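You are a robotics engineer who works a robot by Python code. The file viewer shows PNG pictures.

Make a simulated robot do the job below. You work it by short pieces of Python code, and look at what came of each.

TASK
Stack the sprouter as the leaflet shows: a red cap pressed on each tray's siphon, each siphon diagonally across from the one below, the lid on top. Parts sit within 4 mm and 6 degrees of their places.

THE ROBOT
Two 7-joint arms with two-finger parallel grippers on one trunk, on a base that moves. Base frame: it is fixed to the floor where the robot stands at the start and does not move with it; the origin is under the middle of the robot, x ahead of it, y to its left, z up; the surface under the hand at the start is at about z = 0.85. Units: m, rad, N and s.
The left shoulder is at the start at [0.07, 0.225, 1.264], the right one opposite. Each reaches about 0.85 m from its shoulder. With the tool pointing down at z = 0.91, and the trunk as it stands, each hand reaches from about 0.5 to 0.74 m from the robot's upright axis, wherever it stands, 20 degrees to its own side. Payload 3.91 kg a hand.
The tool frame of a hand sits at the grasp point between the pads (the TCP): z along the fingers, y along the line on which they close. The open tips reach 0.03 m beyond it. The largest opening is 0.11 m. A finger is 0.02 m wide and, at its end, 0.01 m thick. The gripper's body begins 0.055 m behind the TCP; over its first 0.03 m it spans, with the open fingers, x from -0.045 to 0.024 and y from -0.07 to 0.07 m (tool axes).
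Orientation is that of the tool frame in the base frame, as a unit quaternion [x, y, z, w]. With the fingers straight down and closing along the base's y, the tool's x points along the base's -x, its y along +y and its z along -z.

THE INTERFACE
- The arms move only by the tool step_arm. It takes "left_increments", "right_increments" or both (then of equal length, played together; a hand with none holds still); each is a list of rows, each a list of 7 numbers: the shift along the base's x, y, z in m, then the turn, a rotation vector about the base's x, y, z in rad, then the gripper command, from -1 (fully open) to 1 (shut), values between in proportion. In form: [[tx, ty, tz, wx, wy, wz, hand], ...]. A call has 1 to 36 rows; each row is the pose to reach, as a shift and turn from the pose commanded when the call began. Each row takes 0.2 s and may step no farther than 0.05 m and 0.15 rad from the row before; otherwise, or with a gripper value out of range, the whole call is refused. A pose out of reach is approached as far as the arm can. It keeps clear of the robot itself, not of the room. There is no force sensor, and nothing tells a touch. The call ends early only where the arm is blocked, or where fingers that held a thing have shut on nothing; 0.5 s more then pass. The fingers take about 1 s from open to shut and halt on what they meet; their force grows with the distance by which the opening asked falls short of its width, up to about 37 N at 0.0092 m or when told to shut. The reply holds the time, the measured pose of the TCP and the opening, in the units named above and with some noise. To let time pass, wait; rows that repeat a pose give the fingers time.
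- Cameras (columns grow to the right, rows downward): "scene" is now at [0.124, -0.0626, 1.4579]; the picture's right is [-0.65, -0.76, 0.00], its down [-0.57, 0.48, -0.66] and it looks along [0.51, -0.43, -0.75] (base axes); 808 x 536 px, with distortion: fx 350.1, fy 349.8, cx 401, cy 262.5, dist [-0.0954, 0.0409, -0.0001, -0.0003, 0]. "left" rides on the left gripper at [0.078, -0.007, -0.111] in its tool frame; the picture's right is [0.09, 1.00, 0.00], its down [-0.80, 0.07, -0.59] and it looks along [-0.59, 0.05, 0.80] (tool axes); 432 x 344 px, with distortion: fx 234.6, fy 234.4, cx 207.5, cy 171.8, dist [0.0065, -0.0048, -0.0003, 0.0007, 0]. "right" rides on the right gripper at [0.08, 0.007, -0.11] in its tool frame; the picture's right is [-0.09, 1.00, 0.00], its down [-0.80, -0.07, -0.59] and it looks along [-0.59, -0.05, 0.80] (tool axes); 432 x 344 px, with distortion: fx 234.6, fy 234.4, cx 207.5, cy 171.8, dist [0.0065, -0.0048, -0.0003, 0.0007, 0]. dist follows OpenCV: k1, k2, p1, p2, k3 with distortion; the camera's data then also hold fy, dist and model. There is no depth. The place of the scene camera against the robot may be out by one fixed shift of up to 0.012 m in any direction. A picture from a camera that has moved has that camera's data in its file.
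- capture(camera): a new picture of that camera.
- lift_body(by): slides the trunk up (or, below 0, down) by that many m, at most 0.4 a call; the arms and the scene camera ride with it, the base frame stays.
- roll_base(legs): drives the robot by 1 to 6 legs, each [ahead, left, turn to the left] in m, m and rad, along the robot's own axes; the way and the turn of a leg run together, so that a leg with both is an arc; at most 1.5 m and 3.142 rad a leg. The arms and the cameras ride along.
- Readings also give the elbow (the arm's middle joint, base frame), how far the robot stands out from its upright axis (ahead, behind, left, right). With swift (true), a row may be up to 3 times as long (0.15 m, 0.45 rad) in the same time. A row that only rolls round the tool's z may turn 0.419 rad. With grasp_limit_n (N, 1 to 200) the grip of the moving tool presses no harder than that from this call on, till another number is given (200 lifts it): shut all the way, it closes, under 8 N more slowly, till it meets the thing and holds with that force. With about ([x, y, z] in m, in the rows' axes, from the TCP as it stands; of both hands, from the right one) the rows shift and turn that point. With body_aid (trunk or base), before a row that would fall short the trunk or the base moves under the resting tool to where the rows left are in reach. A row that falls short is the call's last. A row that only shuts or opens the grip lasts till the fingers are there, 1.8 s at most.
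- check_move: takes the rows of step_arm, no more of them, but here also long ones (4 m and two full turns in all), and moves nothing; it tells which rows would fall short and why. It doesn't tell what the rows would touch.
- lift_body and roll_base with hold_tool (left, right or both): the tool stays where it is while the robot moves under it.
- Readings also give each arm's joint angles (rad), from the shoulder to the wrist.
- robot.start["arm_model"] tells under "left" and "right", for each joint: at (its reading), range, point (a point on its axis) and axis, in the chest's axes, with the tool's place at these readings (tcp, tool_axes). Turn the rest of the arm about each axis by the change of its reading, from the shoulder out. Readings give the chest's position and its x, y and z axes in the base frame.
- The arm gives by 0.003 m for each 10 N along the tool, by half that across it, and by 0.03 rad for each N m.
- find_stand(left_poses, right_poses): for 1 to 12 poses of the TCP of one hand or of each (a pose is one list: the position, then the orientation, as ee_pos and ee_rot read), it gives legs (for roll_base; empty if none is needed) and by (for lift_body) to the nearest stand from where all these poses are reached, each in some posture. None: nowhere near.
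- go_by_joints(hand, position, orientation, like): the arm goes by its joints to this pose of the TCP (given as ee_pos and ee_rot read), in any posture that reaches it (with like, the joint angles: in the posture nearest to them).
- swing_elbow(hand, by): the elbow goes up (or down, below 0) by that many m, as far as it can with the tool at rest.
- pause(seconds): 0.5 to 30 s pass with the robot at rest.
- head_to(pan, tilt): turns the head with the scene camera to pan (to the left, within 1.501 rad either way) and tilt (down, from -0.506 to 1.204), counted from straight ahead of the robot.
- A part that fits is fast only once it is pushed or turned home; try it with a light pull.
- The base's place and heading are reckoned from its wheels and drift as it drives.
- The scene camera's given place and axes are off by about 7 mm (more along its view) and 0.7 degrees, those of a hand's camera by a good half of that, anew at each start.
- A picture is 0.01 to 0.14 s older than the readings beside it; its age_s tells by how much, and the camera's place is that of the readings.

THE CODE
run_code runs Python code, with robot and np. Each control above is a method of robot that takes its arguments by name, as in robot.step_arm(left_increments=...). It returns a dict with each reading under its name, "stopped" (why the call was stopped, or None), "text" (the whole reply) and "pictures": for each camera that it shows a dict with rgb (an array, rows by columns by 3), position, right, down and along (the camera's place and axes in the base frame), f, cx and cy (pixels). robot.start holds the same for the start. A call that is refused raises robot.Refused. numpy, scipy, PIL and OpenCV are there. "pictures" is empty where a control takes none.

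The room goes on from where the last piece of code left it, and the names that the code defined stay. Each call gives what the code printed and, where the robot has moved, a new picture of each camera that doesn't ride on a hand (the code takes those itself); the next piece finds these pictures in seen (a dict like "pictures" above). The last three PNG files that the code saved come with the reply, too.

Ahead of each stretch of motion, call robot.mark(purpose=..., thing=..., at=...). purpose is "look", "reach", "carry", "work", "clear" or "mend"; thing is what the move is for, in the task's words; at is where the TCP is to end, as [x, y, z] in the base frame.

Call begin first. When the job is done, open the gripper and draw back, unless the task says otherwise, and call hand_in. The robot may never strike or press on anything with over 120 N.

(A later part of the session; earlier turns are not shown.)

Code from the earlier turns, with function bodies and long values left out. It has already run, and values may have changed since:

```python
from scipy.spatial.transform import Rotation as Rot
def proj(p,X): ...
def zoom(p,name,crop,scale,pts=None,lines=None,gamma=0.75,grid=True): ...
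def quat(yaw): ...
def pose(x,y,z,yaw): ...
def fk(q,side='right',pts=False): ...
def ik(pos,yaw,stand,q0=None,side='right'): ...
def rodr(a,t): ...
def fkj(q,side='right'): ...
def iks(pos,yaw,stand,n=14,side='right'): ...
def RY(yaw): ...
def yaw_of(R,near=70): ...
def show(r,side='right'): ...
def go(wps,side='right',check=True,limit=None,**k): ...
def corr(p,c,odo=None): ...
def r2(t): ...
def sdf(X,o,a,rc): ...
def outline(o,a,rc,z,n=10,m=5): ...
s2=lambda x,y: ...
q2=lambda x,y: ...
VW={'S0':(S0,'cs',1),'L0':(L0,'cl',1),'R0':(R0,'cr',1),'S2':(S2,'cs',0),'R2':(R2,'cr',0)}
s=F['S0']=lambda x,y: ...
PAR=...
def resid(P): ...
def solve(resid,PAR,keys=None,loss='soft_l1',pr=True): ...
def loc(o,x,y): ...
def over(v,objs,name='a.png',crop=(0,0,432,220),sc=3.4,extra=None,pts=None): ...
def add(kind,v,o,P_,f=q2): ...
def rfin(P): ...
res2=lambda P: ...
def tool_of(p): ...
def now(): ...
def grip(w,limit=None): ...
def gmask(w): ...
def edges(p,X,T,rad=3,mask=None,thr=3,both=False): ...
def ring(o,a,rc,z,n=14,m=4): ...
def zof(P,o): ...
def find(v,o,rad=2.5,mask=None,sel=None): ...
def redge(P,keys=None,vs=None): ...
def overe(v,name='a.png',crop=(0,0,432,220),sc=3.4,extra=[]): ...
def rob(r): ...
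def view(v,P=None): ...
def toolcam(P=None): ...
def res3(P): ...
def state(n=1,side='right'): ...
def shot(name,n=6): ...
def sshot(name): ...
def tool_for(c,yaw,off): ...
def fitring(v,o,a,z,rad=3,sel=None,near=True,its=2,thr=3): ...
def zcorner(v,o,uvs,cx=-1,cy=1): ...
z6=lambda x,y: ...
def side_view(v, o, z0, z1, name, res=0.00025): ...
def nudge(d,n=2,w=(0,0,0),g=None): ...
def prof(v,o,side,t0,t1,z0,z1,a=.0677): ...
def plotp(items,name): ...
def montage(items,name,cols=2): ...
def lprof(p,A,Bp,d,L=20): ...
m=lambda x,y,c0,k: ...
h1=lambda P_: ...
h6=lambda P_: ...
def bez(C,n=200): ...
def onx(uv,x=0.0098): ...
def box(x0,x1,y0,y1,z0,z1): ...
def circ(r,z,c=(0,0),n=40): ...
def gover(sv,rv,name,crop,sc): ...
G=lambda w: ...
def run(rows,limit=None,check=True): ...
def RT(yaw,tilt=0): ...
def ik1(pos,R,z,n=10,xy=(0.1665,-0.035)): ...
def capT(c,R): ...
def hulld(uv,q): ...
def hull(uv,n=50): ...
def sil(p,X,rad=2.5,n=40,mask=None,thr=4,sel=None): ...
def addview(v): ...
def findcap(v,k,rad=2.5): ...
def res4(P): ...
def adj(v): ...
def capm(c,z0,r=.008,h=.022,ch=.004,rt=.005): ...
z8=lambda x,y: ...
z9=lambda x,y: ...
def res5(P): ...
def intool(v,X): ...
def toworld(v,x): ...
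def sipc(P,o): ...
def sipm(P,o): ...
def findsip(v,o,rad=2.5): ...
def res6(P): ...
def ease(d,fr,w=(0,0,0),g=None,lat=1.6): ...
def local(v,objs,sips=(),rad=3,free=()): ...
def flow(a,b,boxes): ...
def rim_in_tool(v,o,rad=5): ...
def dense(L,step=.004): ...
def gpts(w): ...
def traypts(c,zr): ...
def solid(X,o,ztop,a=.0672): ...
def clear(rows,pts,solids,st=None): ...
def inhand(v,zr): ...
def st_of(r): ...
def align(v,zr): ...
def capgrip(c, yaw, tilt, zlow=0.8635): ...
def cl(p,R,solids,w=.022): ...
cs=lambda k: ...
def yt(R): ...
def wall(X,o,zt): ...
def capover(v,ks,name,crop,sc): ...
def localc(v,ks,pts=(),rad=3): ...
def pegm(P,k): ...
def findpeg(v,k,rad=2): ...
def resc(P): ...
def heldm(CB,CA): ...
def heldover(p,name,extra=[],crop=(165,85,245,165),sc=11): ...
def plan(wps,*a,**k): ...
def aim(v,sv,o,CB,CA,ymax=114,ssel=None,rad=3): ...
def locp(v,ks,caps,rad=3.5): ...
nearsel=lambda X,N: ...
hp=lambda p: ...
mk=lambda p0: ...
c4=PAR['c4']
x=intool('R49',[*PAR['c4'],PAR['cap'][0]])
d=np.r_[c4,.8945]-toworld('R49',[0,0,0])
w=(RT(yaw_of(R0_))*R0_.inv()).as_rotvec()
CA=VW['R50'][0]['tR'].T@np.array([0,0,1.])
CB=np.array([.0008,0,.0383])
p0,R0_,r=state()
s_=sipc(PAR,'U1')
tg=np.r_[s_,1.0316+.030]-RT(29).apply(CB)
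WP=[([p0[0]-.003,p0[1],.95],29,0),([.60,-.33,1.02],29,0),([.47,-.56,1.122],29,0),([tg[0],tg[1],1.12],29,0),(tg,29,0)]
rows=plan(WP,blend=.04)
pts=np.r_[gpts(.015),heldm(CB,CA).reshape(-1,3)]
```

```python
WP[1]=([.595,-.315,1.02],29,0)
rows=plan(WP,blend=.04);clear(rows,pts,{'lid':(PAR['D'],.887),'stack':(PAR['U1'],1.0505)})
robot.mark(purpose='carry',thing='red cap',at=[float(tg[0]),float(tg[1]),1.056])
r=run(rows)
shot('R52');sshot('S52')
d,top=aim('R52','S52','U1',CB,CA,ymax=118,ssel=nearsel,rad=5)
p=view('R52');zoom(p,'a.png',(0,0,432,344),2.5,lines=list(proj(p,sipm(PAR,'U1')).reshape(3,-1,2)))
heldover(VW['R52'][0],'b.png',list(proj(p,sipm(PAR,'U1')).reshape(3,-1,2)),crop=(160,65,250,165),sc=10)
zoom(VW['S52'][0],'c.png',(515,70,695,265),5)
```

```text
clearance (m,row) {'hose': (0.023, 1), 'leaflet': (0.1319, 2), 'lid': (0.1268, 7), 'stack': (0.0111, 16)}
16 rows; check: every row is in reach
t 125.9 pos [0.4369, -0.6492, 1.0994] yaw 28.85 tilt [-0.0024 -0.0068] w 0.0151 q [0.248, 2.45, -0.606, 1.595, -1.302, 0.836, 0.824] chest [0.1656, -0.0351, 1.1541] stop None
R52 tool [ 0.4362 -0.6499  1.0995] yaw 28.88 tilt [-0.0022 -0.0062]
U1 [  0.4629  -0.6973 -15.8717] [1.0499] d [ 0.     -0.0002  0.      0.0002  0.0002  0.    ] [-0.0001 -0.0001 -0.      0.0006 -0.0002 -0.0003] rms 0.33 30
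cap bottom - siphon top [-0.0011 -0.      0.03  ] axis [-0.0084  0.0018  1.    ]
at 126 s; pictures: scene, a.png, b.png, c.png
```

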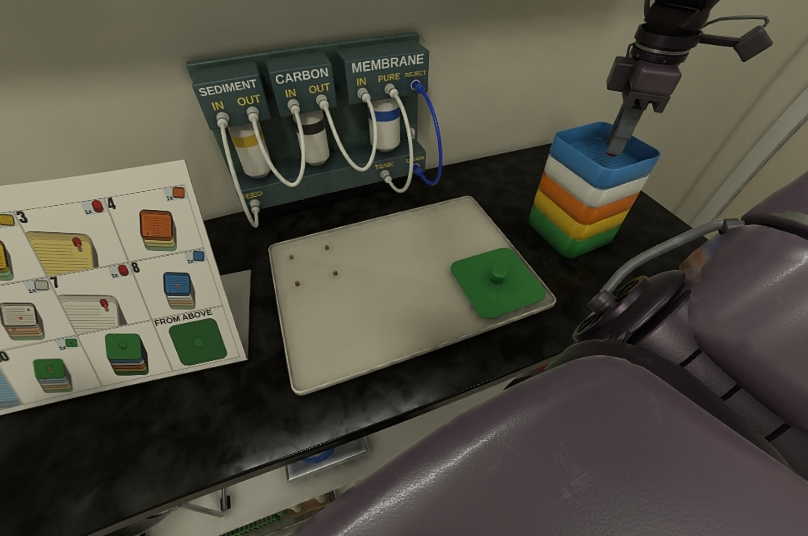

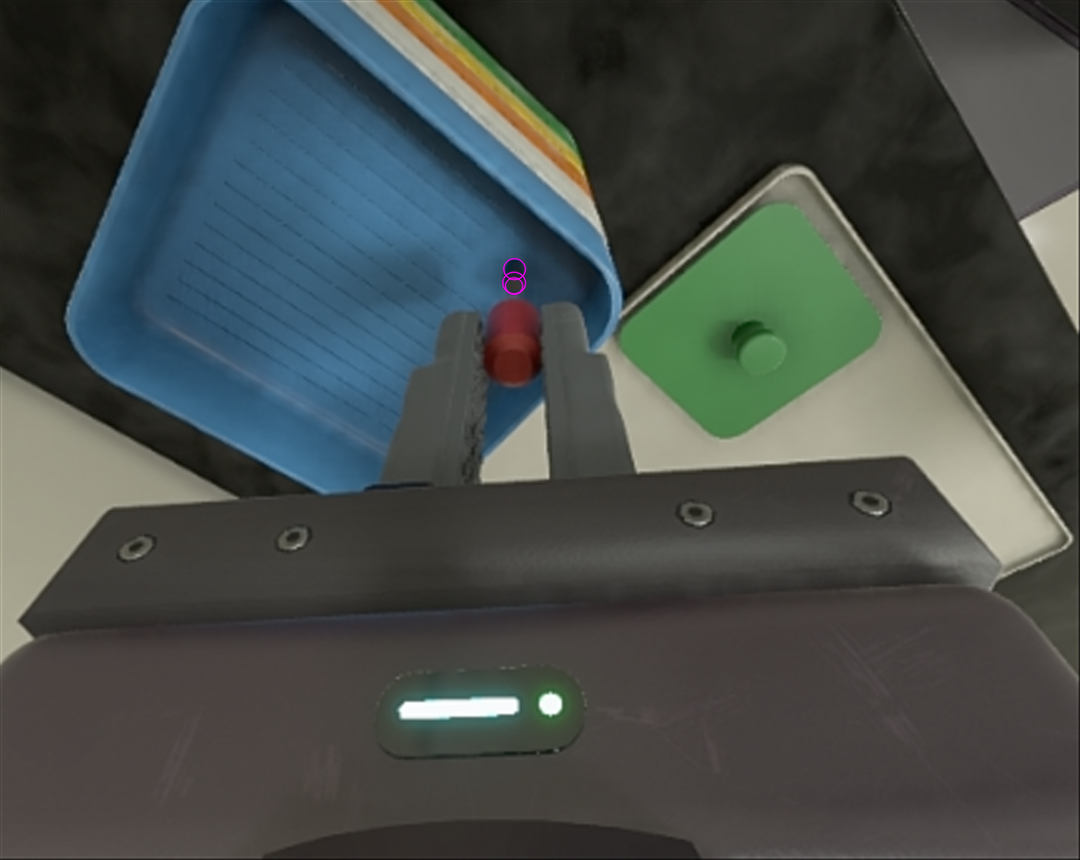

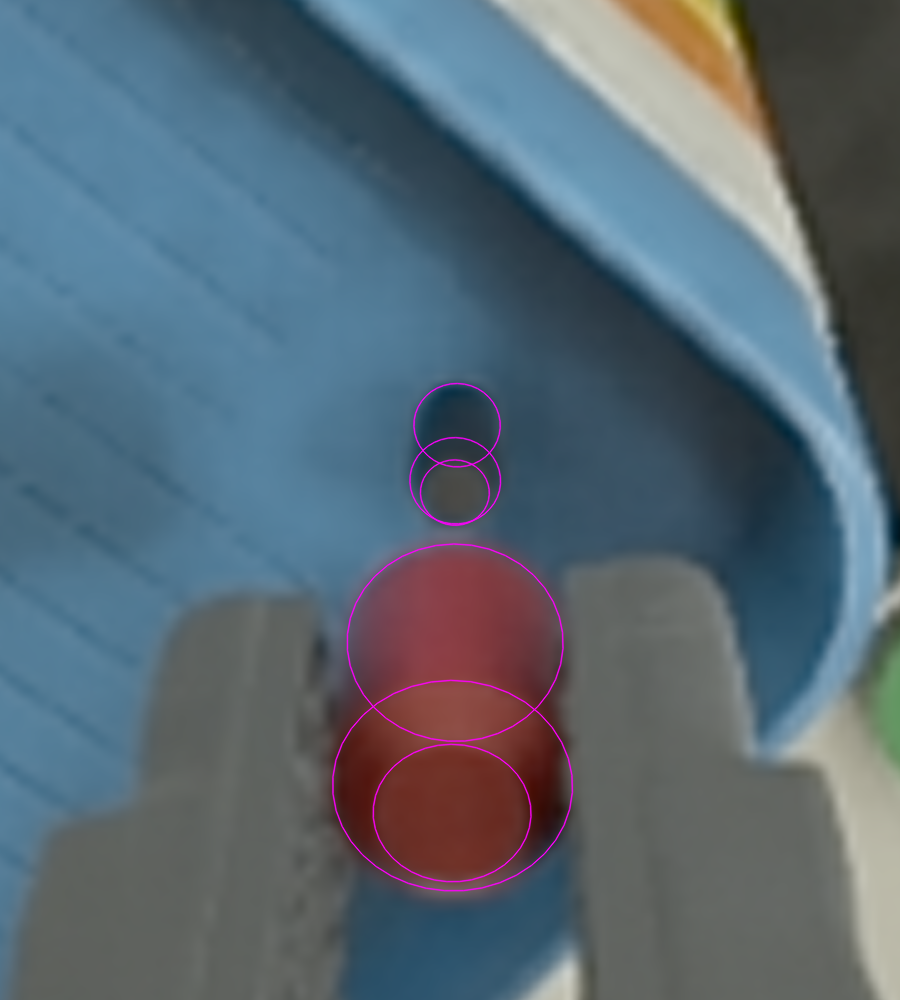

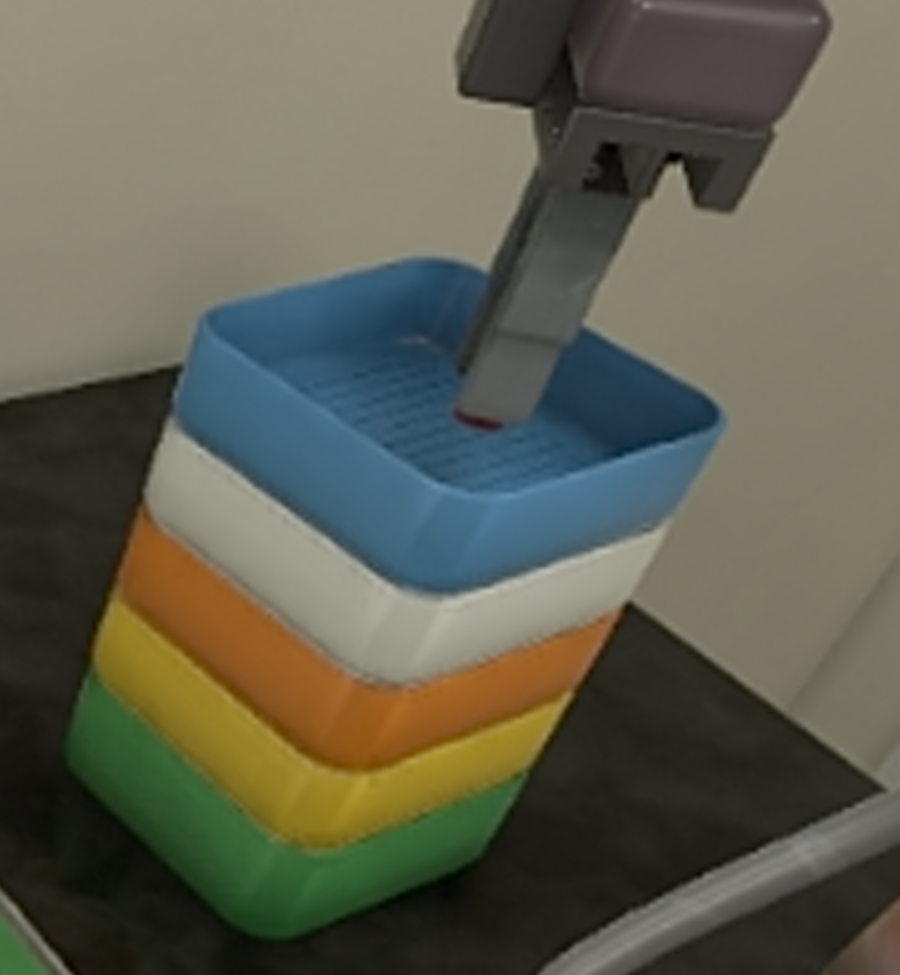

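```python
def capmove(v,d,dz):
    a=toworld(v,CB+CA)-toworld(v,CB);w=np.cross(a,[0,0,1.]);sh=np.cross(w,toworld(v,CB)-toworld(v,[0,0,0]))
    return np.r_[-d[:2]-sh[:2],dz],w
m,w=capmove('R52',d,-(d[2]-.0025));print(m.round(4),w.round(4))
r=ease(m,[.2,.55,.85,1],w=w)
shot('R53');sshot('S53')
d,top=aim('R53','S53','U1',CB,CA,ymax=118,ssel=nearsel)
p=view('R53');heldover(VW['R53'][0],'b.png',list(proj(p,sipm(PAR,'U1')).reshape(3,-1,2)),crop=(150,65,270,175),sc=8)
overe('R53')
```

```text
[ 0.0015 -0.     -0.0275] [ 0.0018  0.0084 -0.    ]
4 rows; check: every row is in reach
t 127.2 pos [0.4368, -0.6484, 1.0719] yaw 28.85 tilt [0.0004 0.0063] w 0.0151 q [0.255, 2.412, -0.635, 1.635, -1.248, 0.785, 0.878] chest [0.1659, -0.0351, 1.1543] stop None
R53 tool [ 0.4368 -0.6492  1.0718] yaw 28.93 tilt [-0.0001  0.006 ]
U1 [  0.4621  -0.6964 -15.7142] [1.0503] d [ 0.     -0.      0.0001  0.0001  0.0002  0.0001] [ 0.     -0.0001 -0.0001  0.0003  0.0002 -0.    ] rms 0.24 7
cap bottom - siphon top [ 0.0001 -0.      0.0019] axis [ 0.0038 -0.0003  1.    ]
at 127 s; pictures: scene, b.png, a.png
```

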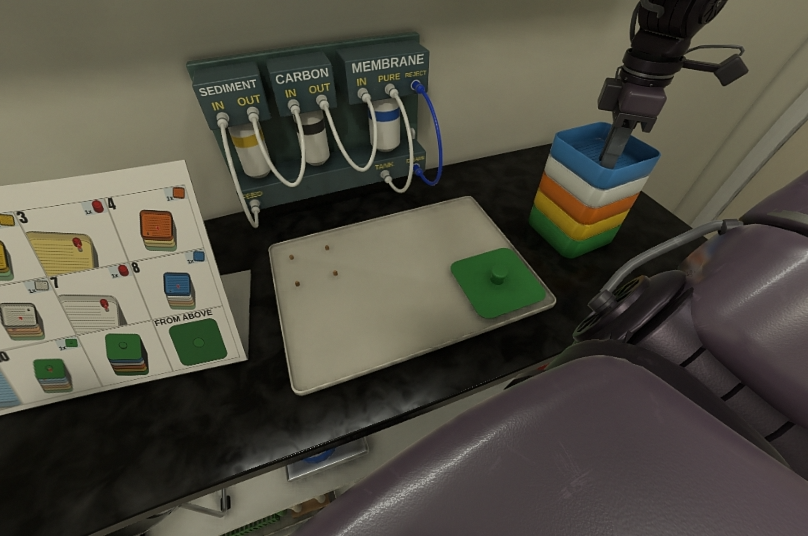

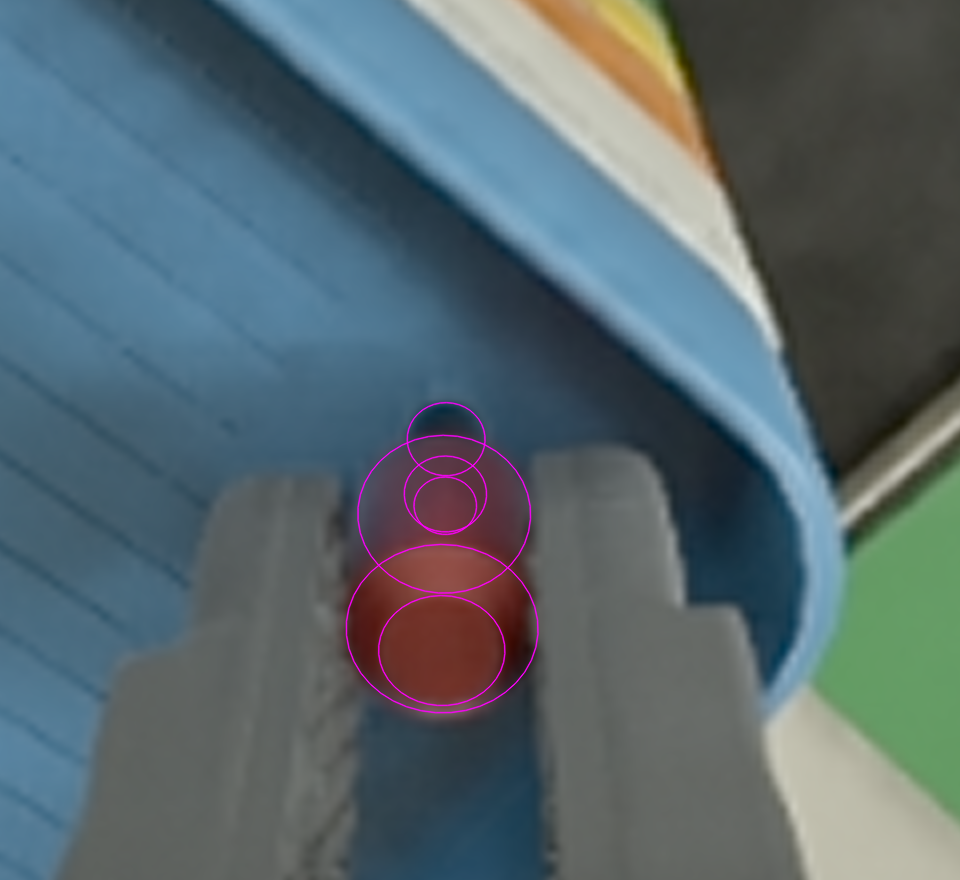

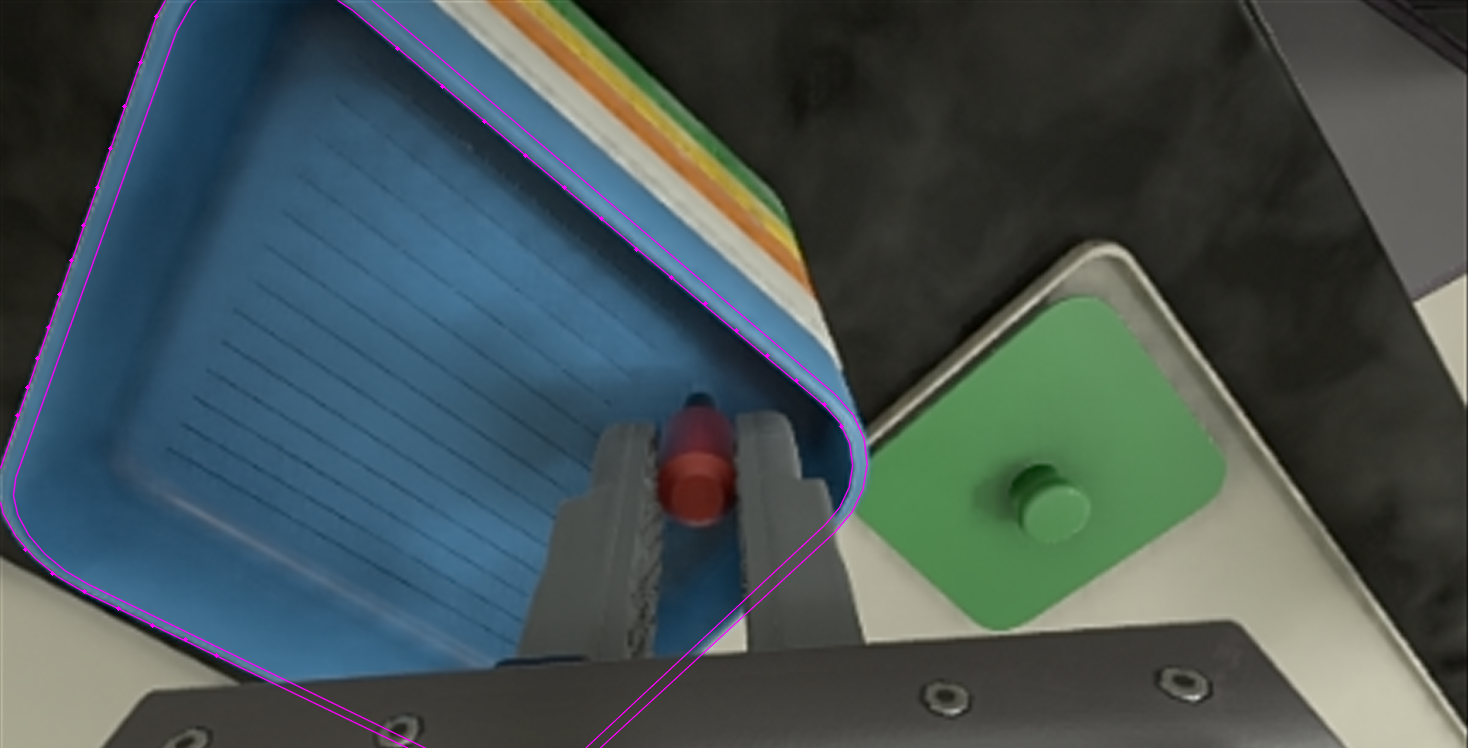

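```python
robot.mark(purpose='work',thing='red cap',at=[.4368,-.6492,1.055])
r=ease([0,0,-.008],[.3,.7,1])
shot('R54');sshot('S54')
d,top=aim('R54','S54','U1',CB,CA,ymax=112,ssel=nearsel)
print(flow(VW['R53'][0],VW['R54'][0],[(196,135,216,152)]),flow(VW['S53'][0],VW['S54'][0],[(540,125,600,200),(530,200,610,262)]))
p=view('R54');heldover(VW['R54'][0],'b.png',list(proj(p,sipm(PAR,'U1')).reshape(3,-1,2)),crop=(150,65,270,175),sc=8)
```

```text
3 rows; check: every row is in reach
t 128.2 pos [0.437, -0.649, 1.0637] yaw 28.85 tilt [0.0004 0.0063] w 0.0151 q [0.26, 2.396, -0.642, 1.644, -1.239, 0.768, 0.888] chest [0.1655, -0.035, 1.1543] stop None
R54 tool [ 0.4364 -0.6497  1.0637] yaw 28.91 tilt [0.0015 0.0075]
U1 [  0.462   -0.6966 -15.6045] [1.0499] d [-0.      0.      0.      0.     -0.      0.0001] [ 0.      0.     -0.0001  0.      0.0001  0.0001] rms 0.21 0
cap bottom - siphon top [-0.0001 -0.0003 -0.0057] axis [ 0.0051 -0.0018  1.    ]
[[-0.009999999776482582, -0.009999999776482582]] [[-0.15000000596046448, 0.029999999329447746], [-0.1599999964237213, -0.029999999329447746]]
at 128 s; pictures: scene, b.png
```

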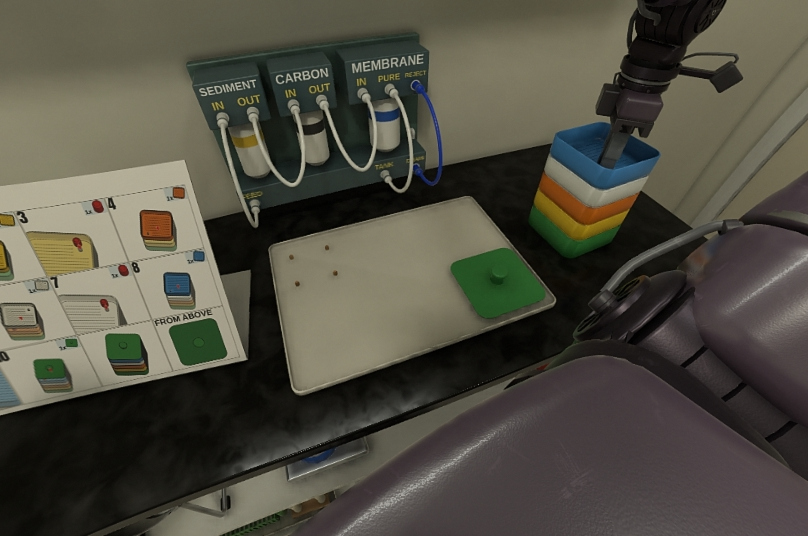

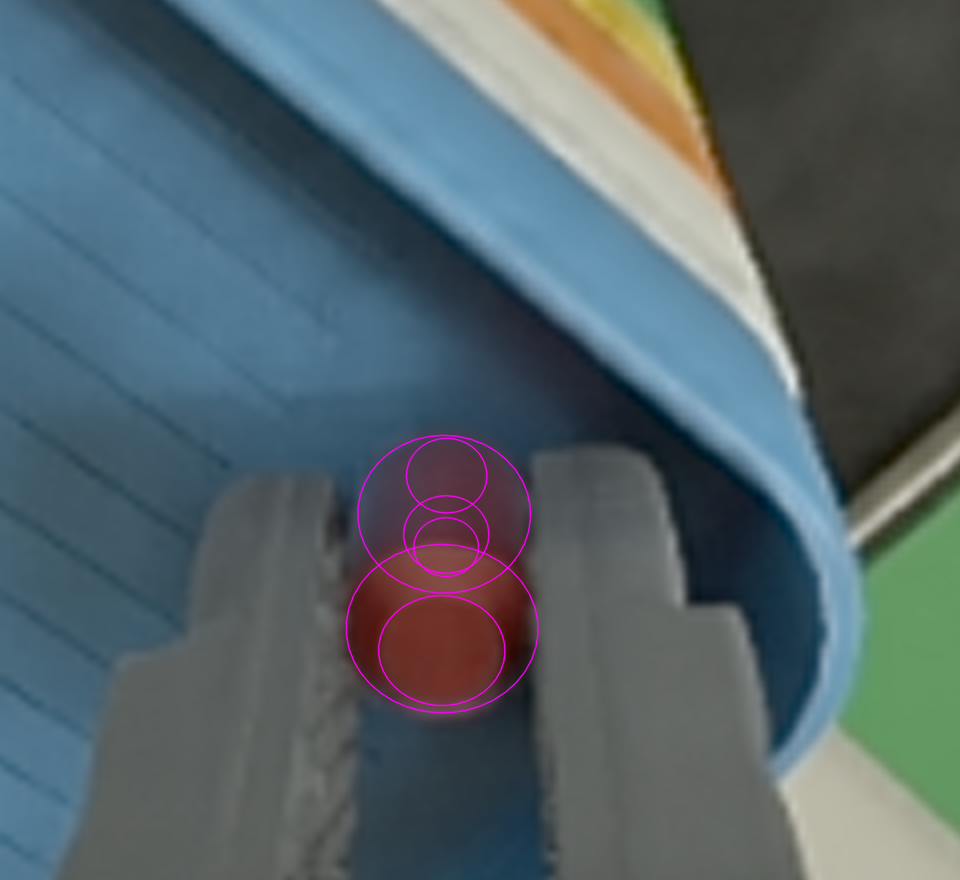

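```python
r=ease([0,0,-.015],[.25,.5,.72,.88,1])
shot('R55');sshot('S55')
d,top=aim('R55','S55','U1',CB,CA,ymax=100,ssel=nearsel)
print(np.round(flow(VW['R53'][0],VW['R55'][0],[(196,135,216,152)]),2),np.round(flow(VW['S54'][0],VW['S55'][0],[(540,125,600,200),(530,200,610,262),(260,230,380,300)]),2))
rim_in_tool('R55','U1')
p=view('R55');heldover(VW['R55'][0],'b.png',list(proj(p,sipm(PAR,'U1')).reshape(3,-1,2)),crop=(150,65,270,175),sc=8)
zoom(VW['S55'][0],'c.png',(515,70,695,265),5)
```

```text
5 rows; check: every row is in reach
t 129.3 pos [0.4371, -0.6483, 1.0548] yaw 28.82 tilt [-0.0049  0.0029] w 0.0151 q [0.272, 2.377, -0.653, 1.656, -1.227, 0.738, 0.904] chest [0.1644, -0.0337, 1.153] stop None
R55 tool [ 0.4368 -0.6488  1.056 ] yaw 28.87 tilt [-0.0045  0.0029]
U1 [  0.4626  -0.6962 -15.6091] [1.0502] d [ 0.     -0.0002  0.      0.0002  0.0001  0.0002] [-0.0001 -0.0002 -0.0001  0.0005 -0.0003 -0.0005] rms 0.24 0
cap bottom - siphon top [-0.0005 -0.     -0.0138] axis [0.0008 0.004  1.    ]
[[-0.3  0. ]] [[-0.35  0.44]
 [-0.37  0.06]
 [ 0.52 -0.03]]
R55 U1 [  0.4626  -0.6962 -15.5693   1.0502] rim over siphon in tool [ 0.0005 -0.0002  0.0056]
at 129 s; pictures: scene, b.png, c.png
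```

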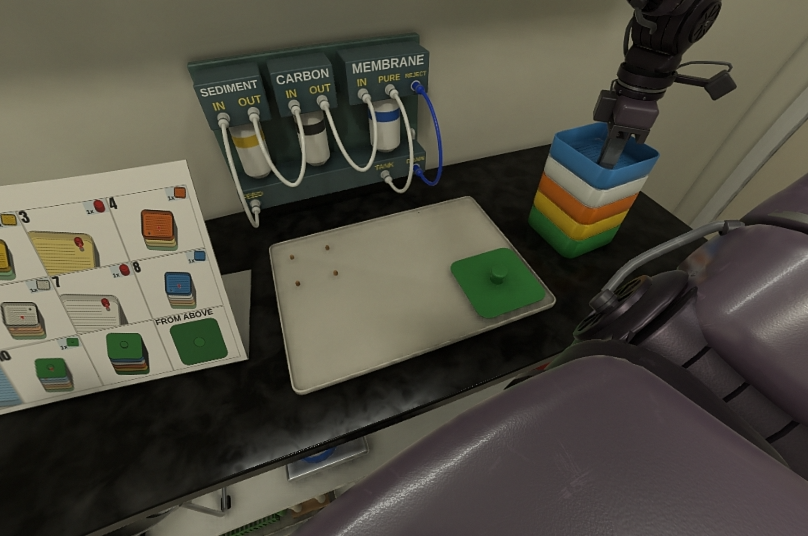

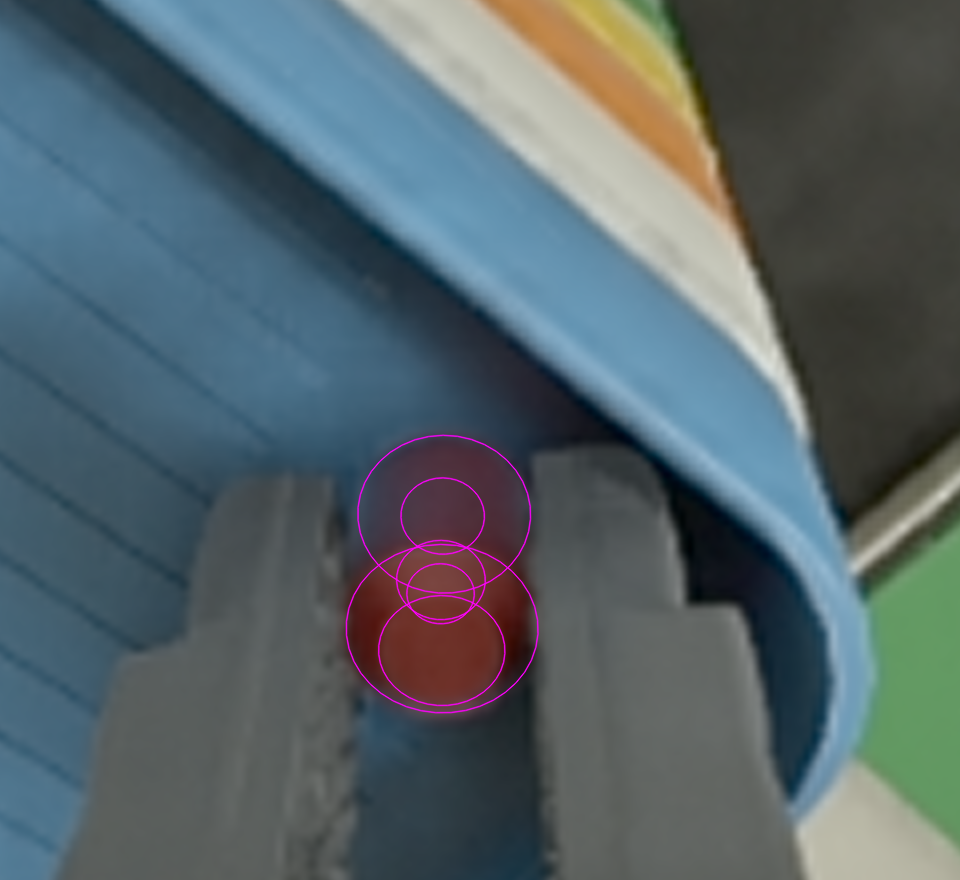

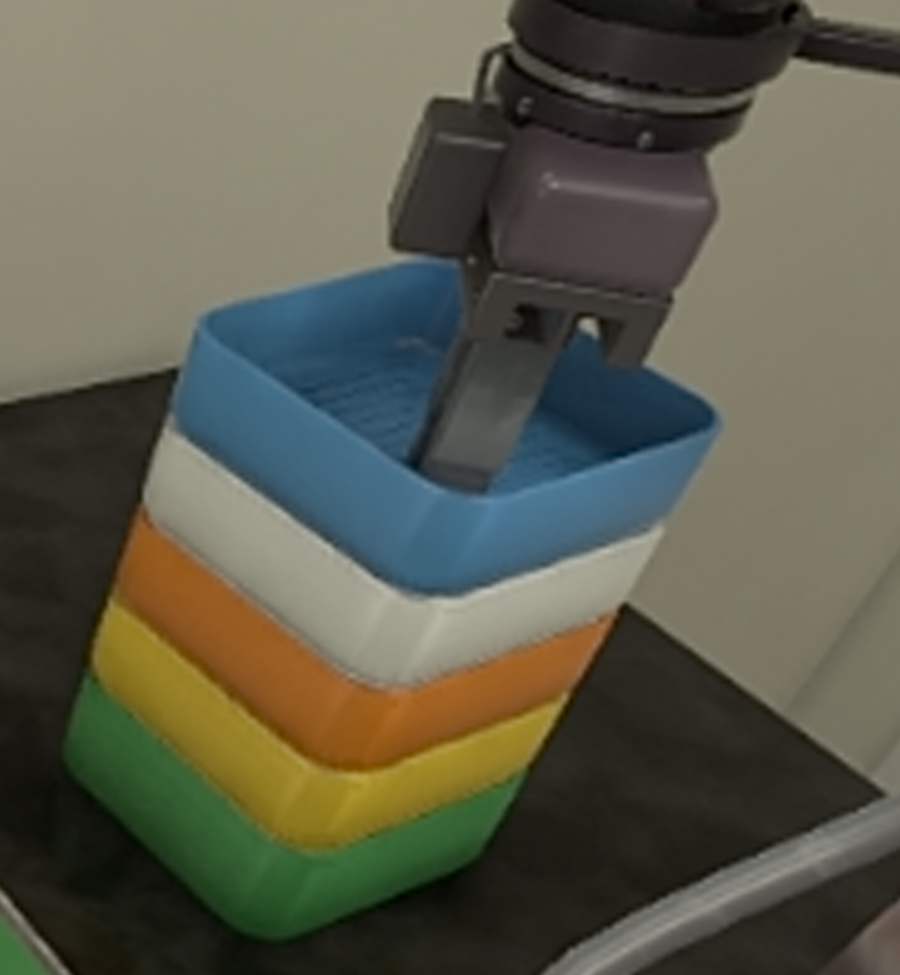

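```python
r=ease([0,0,.0098],[.35,.7,1])
shot('R56');sshot('S56')
rim_in_tool('R56','U1')
print(np.round(flow(VW['R55'][0],VW['R56'][0],[(196,135,216,152),(225,90,262,150),(60,60,150,130)]),2),np.round(flow(VW['S54'][0],VW['S56'][0],[(540,125,600,170),(530,200,610,262),(260,230,380,300)]),2))
zoom(VW['S56'][0],'c.png',(515,70,695,265),5)
```

```text
3 rows; check: every row is in reach
t 130.4 pos [0.4372, -0.649, 1.0593] yaw 28.85 tilt [0.0024 0.0068] w 0.0151 q [0.269, 2.388, -0.648, 1.653, -1.236, 0.754, 0.895] chest [0.1659, -0.0356, 1.1536] stop None
R56 tool [ 0.4365 -0.6495  1.0589] yaw 28.88 tilt [0.0023 0.0064]
R56 U1 [  0.4628  -0.6973 -15.6387   1.052 ] rim over siphon in tool [ 0.0005 -0.0008  0.0069]
[[-0.02  0.05]
 [-1.18 -1.02]
 [-0.1  -0.11]] [[-0.05 -0.46]
 [ 0.09 -0.02]
 [-0.02 -0.03]]
at 130 s; pictures: scene, c.png
```

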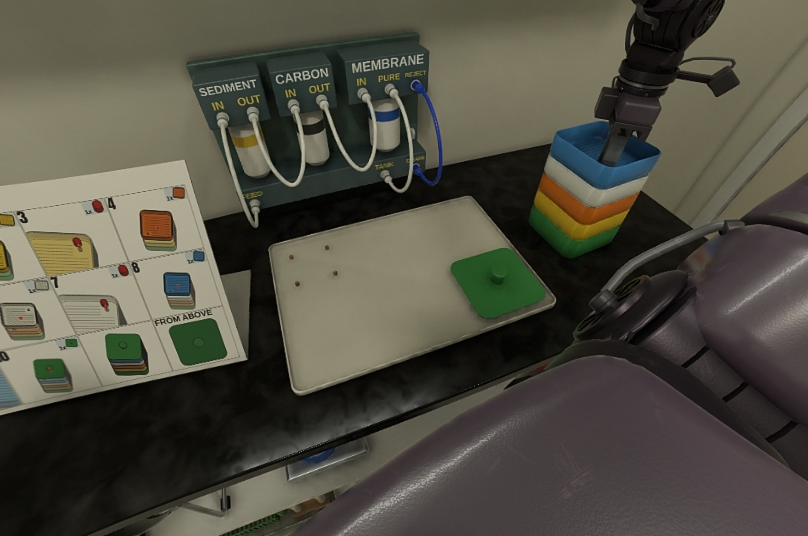

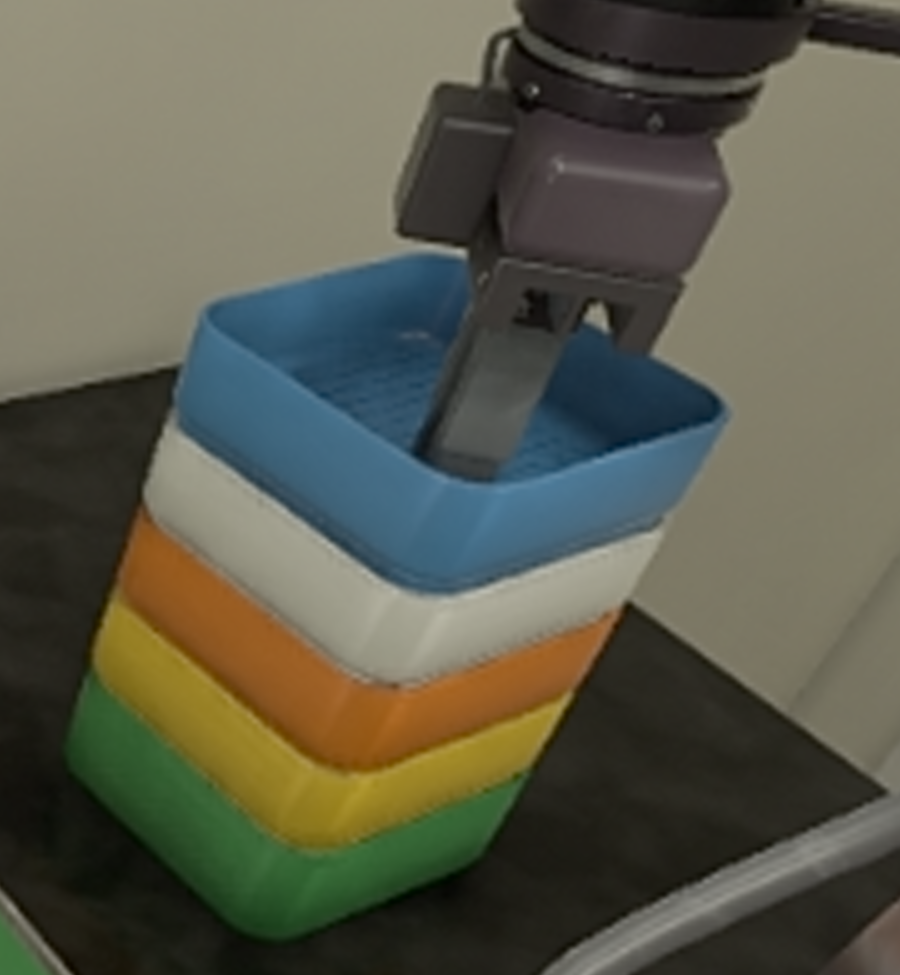

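```python
D=PAR['D']
def knobm(k): # x,y,ztop,r,h
    t=np.linspace(0,2*np.pi,33);return np.concatenate([np.c_[k[0]+k[3]*np.cos(t),k[1]+k[3]*np.sin(t),np.full(33,z)] for z in(k[2],k[2]-k[4])])
KN=np.array([.4703,-.465,.887,.014,.007])
for v,n in (('R53','a.png'),('S53','b.png')):
    p=view(v);O_=proj(p,outline(D,.0671,.021,.8625));x0,y0=O_.min(0)-8;x1,y1=O_.max(0)+8
    zoom(p,n,(int(x0),int(y0),int(x1),int(y1)),9,lines=[O_]+list(proj(p,knobm(KN)).reshape(2,-1,2)))
```

```text
at 130 s; pictures: a.png, b.png
```

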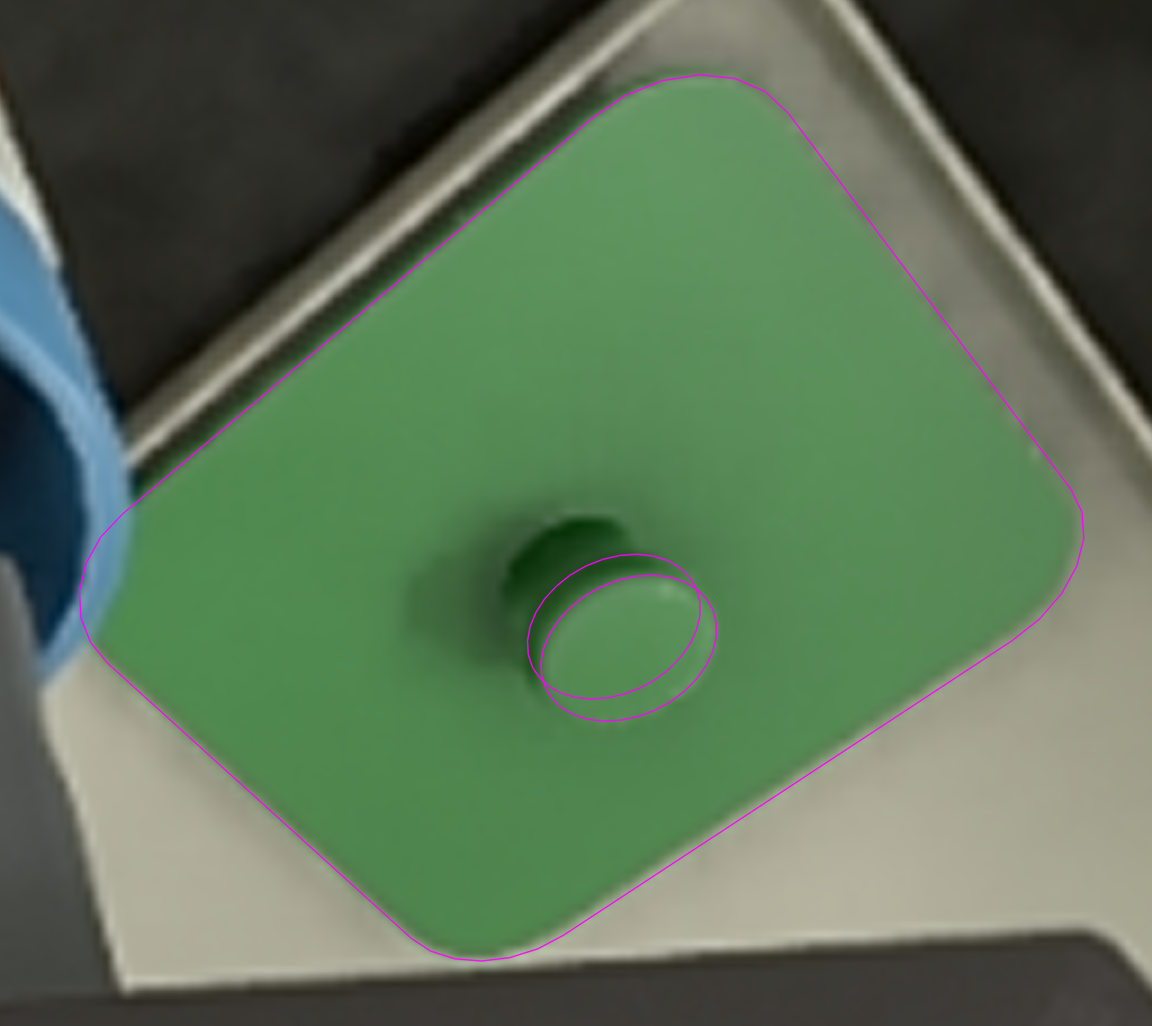

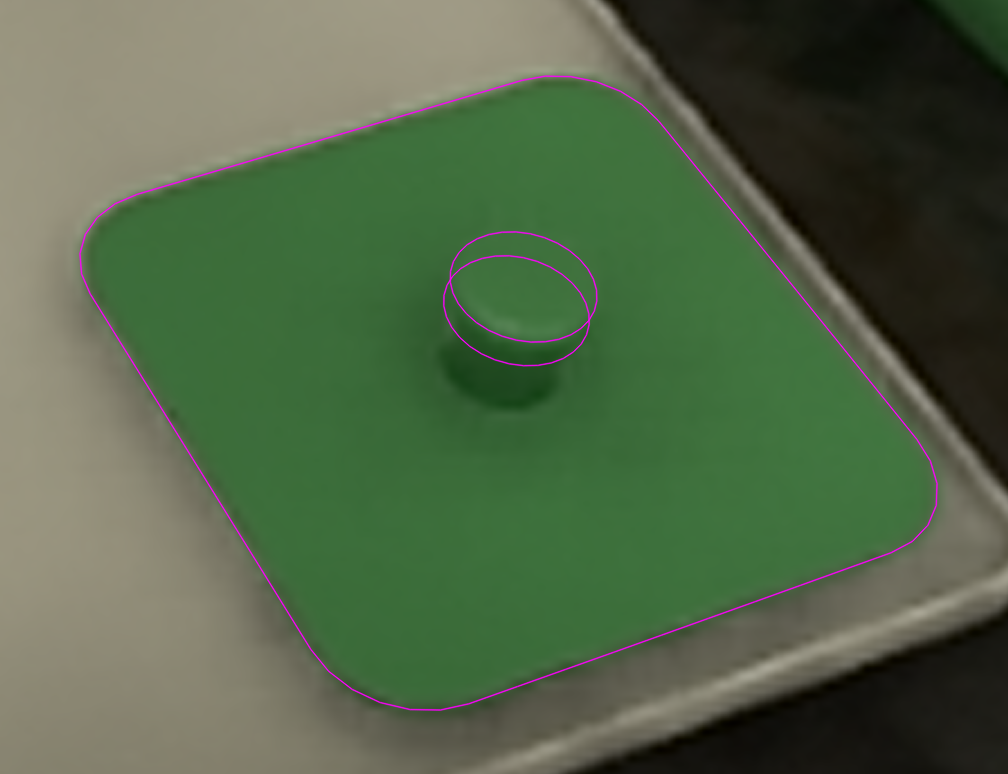

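```python
robot.mark(purpose='clear',thing='red cap',at=[.4365,-.6495,1.115])
r=run([[0,0,-.002,0,0,0,1],[0,0,-.0036,0,0,0,1],[0,0,-.0036,0,0,0,G(.0215)]],check=False)
shot('R57');sshot('S57')
rim_in_tool('R57','U1')
p=view('R57');zoom(p,'a.png',(150,65,270,175),8,lines=list(proj(p,capm(sipc(PAR,'U1'),PAR['zU1'][0]-PAR['sip'][1],*PAR['cap'][1:])).reshape(3,-1,2)),gamma=.6)
zoom(VW['S57'][0],'c.png',(515,70,695,265),5)
p0,R0_,r=state();k=KN[:2];y0=yaw_of(R0_)
WP=[([p0[0],p0[1],1.125],y0,.0215),([.458,-.545,1.11],5,.04),([k[0],k[1]-.003,1.0],-19.6,.046),([*k,.945],-19.6,.046)]
rows=plan(WP,blend=.03);print(np.round(rows,3))
for i,x in enumerate(rows):
    X=p0+x[:3]+(Rot.from_rotvec(x[3:6])*R0_).apply(gpts((1-x[6])*.055));print(i,round(solid(X,PAR['U1'],1.0505),4),end='; ')
clear(rows,gpts(.046),{'lid':(PAR['D'],.887)});run(rows,check='only')
```

```text
t 131.5 pos [0.4374, -0.649, 1.056] yaw 28.85 tilt [0.0004 0.0063] w 0.0211 q [0.271, 2.379, -0.651, 1.655, -1.232, 0.745, 0.899] chest [0.1659, -0.0357, 1.1536] stop None
R57 tool [ 0.4368 -0.6495  1.0559] yaw 28.91 tilt [0.0015 0.0067]
R57 U1 [  0.4625  -0.6965 -15.617    1.0512] rim over siphon in tool [0.0007 0.0002 0.0048]
[[ 0.     0.     0.008  0.    -0.001 -0.     0.609]
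 [ 0.     0.     0.03   0.    -0.002 -0.     0.609]
 [ 0.001  0.005  0.059  0.001 -0.005 -0.019  0.594]
 [ 0.006  0.032  0.064 -0.    -0.005 -0.127  0.507]
 [ 0.013  0.066  0.06  -0.002 -0.006 -0.264  0.396]
 [ 0.02   0.099  0.051 -0.003 -0.006 -0.402  0.294]
 [ 0.025  0.126  0.023 -0.003 -0.006 -0.539  0.242]
 [ 0.029  0.151 -0.012 -0.004 -0.006 -0.676  0.207]
 [ 0.032  0.174 -0.048 -0.004 -0.006 -0.805  0.174]
 [ 0.034  0.183 -0.081 -0.004 -0.006 -0.846  0.164]
 [ 0.034  0.184 -0.103 -0.004 -0.006 -0.847  0.164]
 [ 0.034  0.184 -0.111 -0.004 -0.006 -0.847  0.164]]
0 -0.0165; 1 0.0055; 2 0.0346; 3 0.0399; 4 0.0363; 5 0.0484; 6 0.0664; 7 0.0767; 8 0.0836; 9 0.0903; 10 0.0915; 11 0.0919; clearance (m,row) {'hose': (0.1404, 12), 'leaflet': (0.3663, 12), 'lid': (0.028, 12)}
12 rows; check: every row is in reach
at 132 s; pictures: scene, a.png, c.png
```

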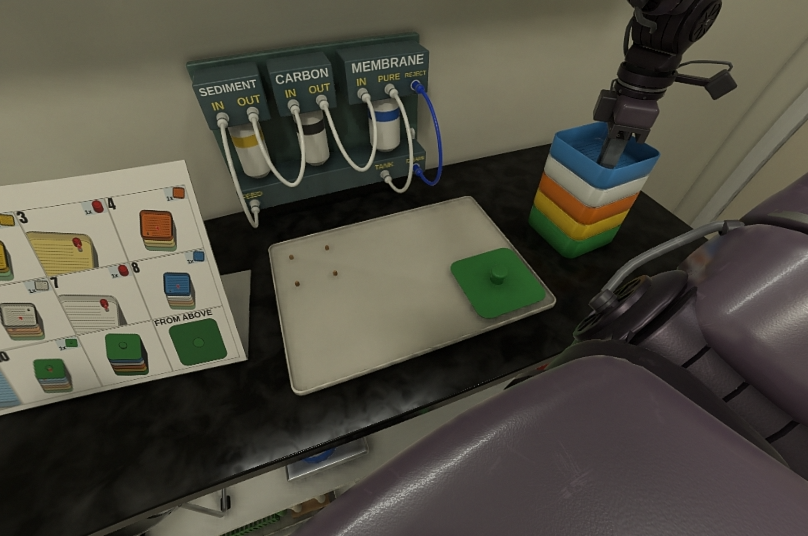

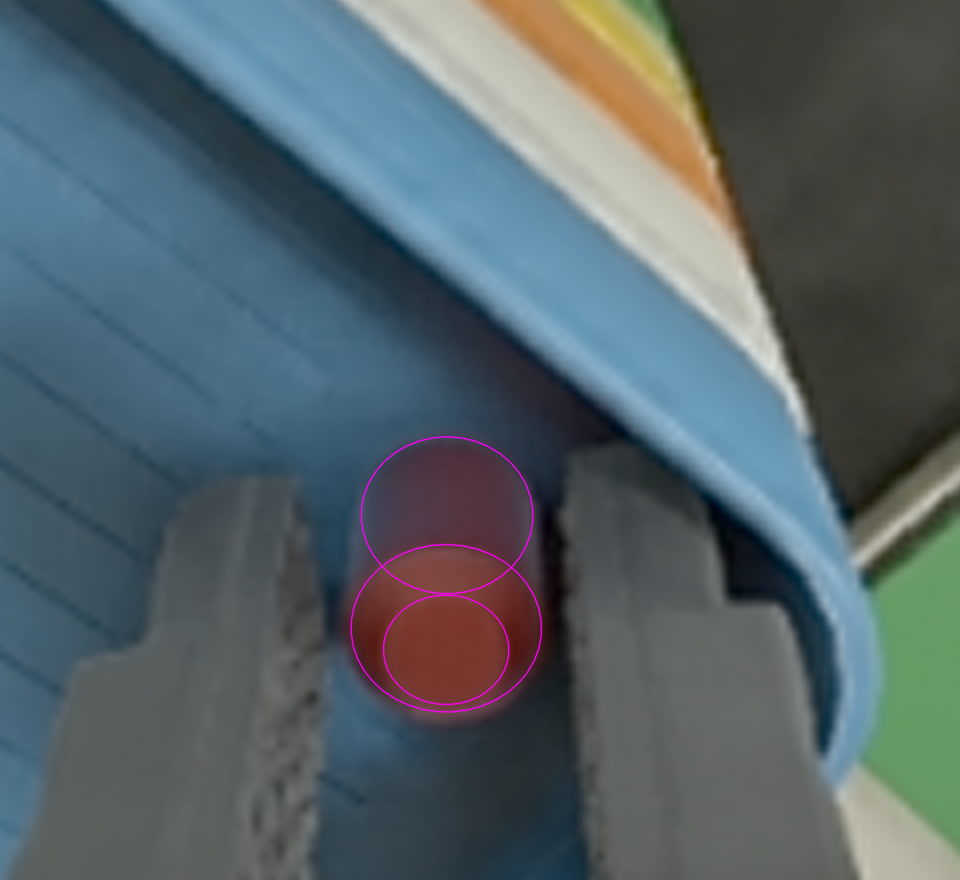

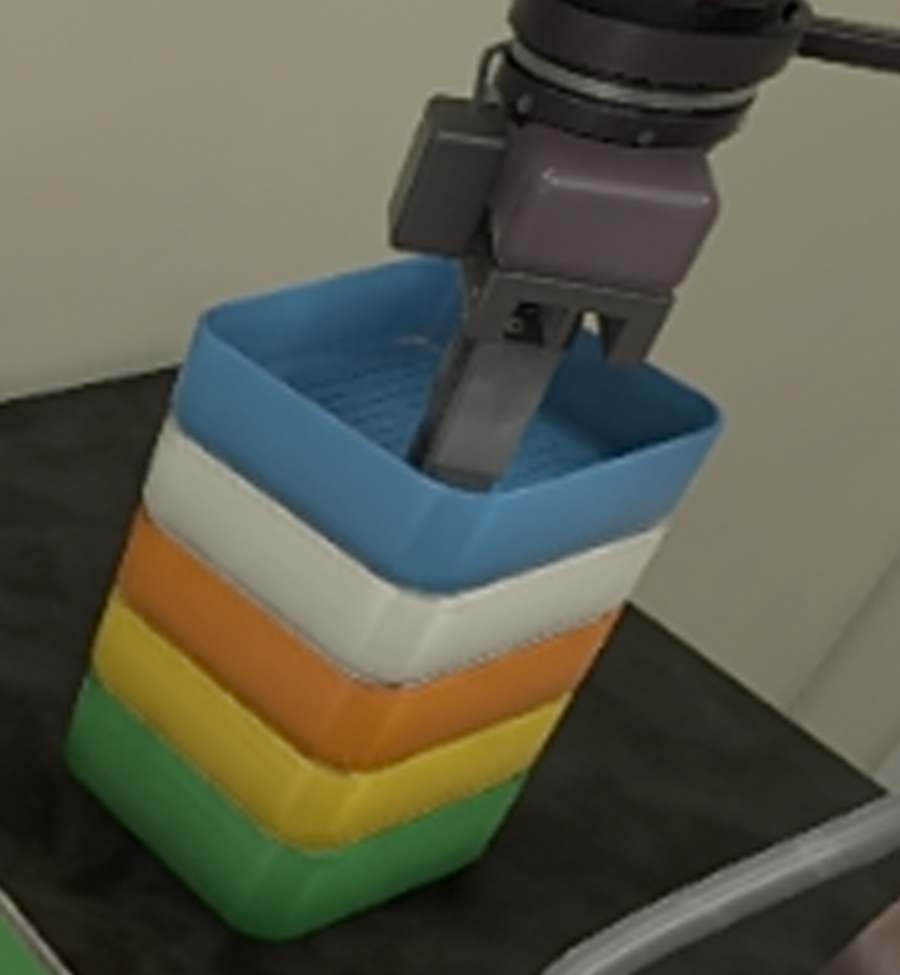

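```python
robot.mark(purpose='reach',thing='lid',at=[float(k[0]),float(k[1]),.897])
r=run(rows)
shot('R58');sshot('S58')
local('R58',['D'])
p=view('R58');zoom(p,'a.png',(80,0,340,220),4.4,lines=[proj(p,outline(PAR['D'],.0671,.021,.8625))]+list(proj(p,knobm(KN)).reshape(2,-1,2)))
zoom(VW['S58'][0],'c.png',(515,70,695,265),5)
print(intool('R58',KN[:3]).round(4))
```

```text
12 rows; check: every row is in reach
t 134.2 pos [0.4702, -0.4627, 0.9446] yaw -19.45 tilt [-0.0023 -0.0016] w 0.0453 q [0.312, 2.175, -0.48, 2.246, -1.117, 0.372, 2.433] chest [0.166, -0.0352, 1.1538] stop None
R58 tool [ 0.4705 -0.4637  0.9446] yaw -19.39 tilt [-0.0021 -0.0011]
R58 d [-0.0003  0.0005 -0.0004  0.     -0.0001 -0.0001] rms 0.32 43
[-0.     -0.0009  0.0582]
at 134 s; pictures: scene, a.png, c.png
```

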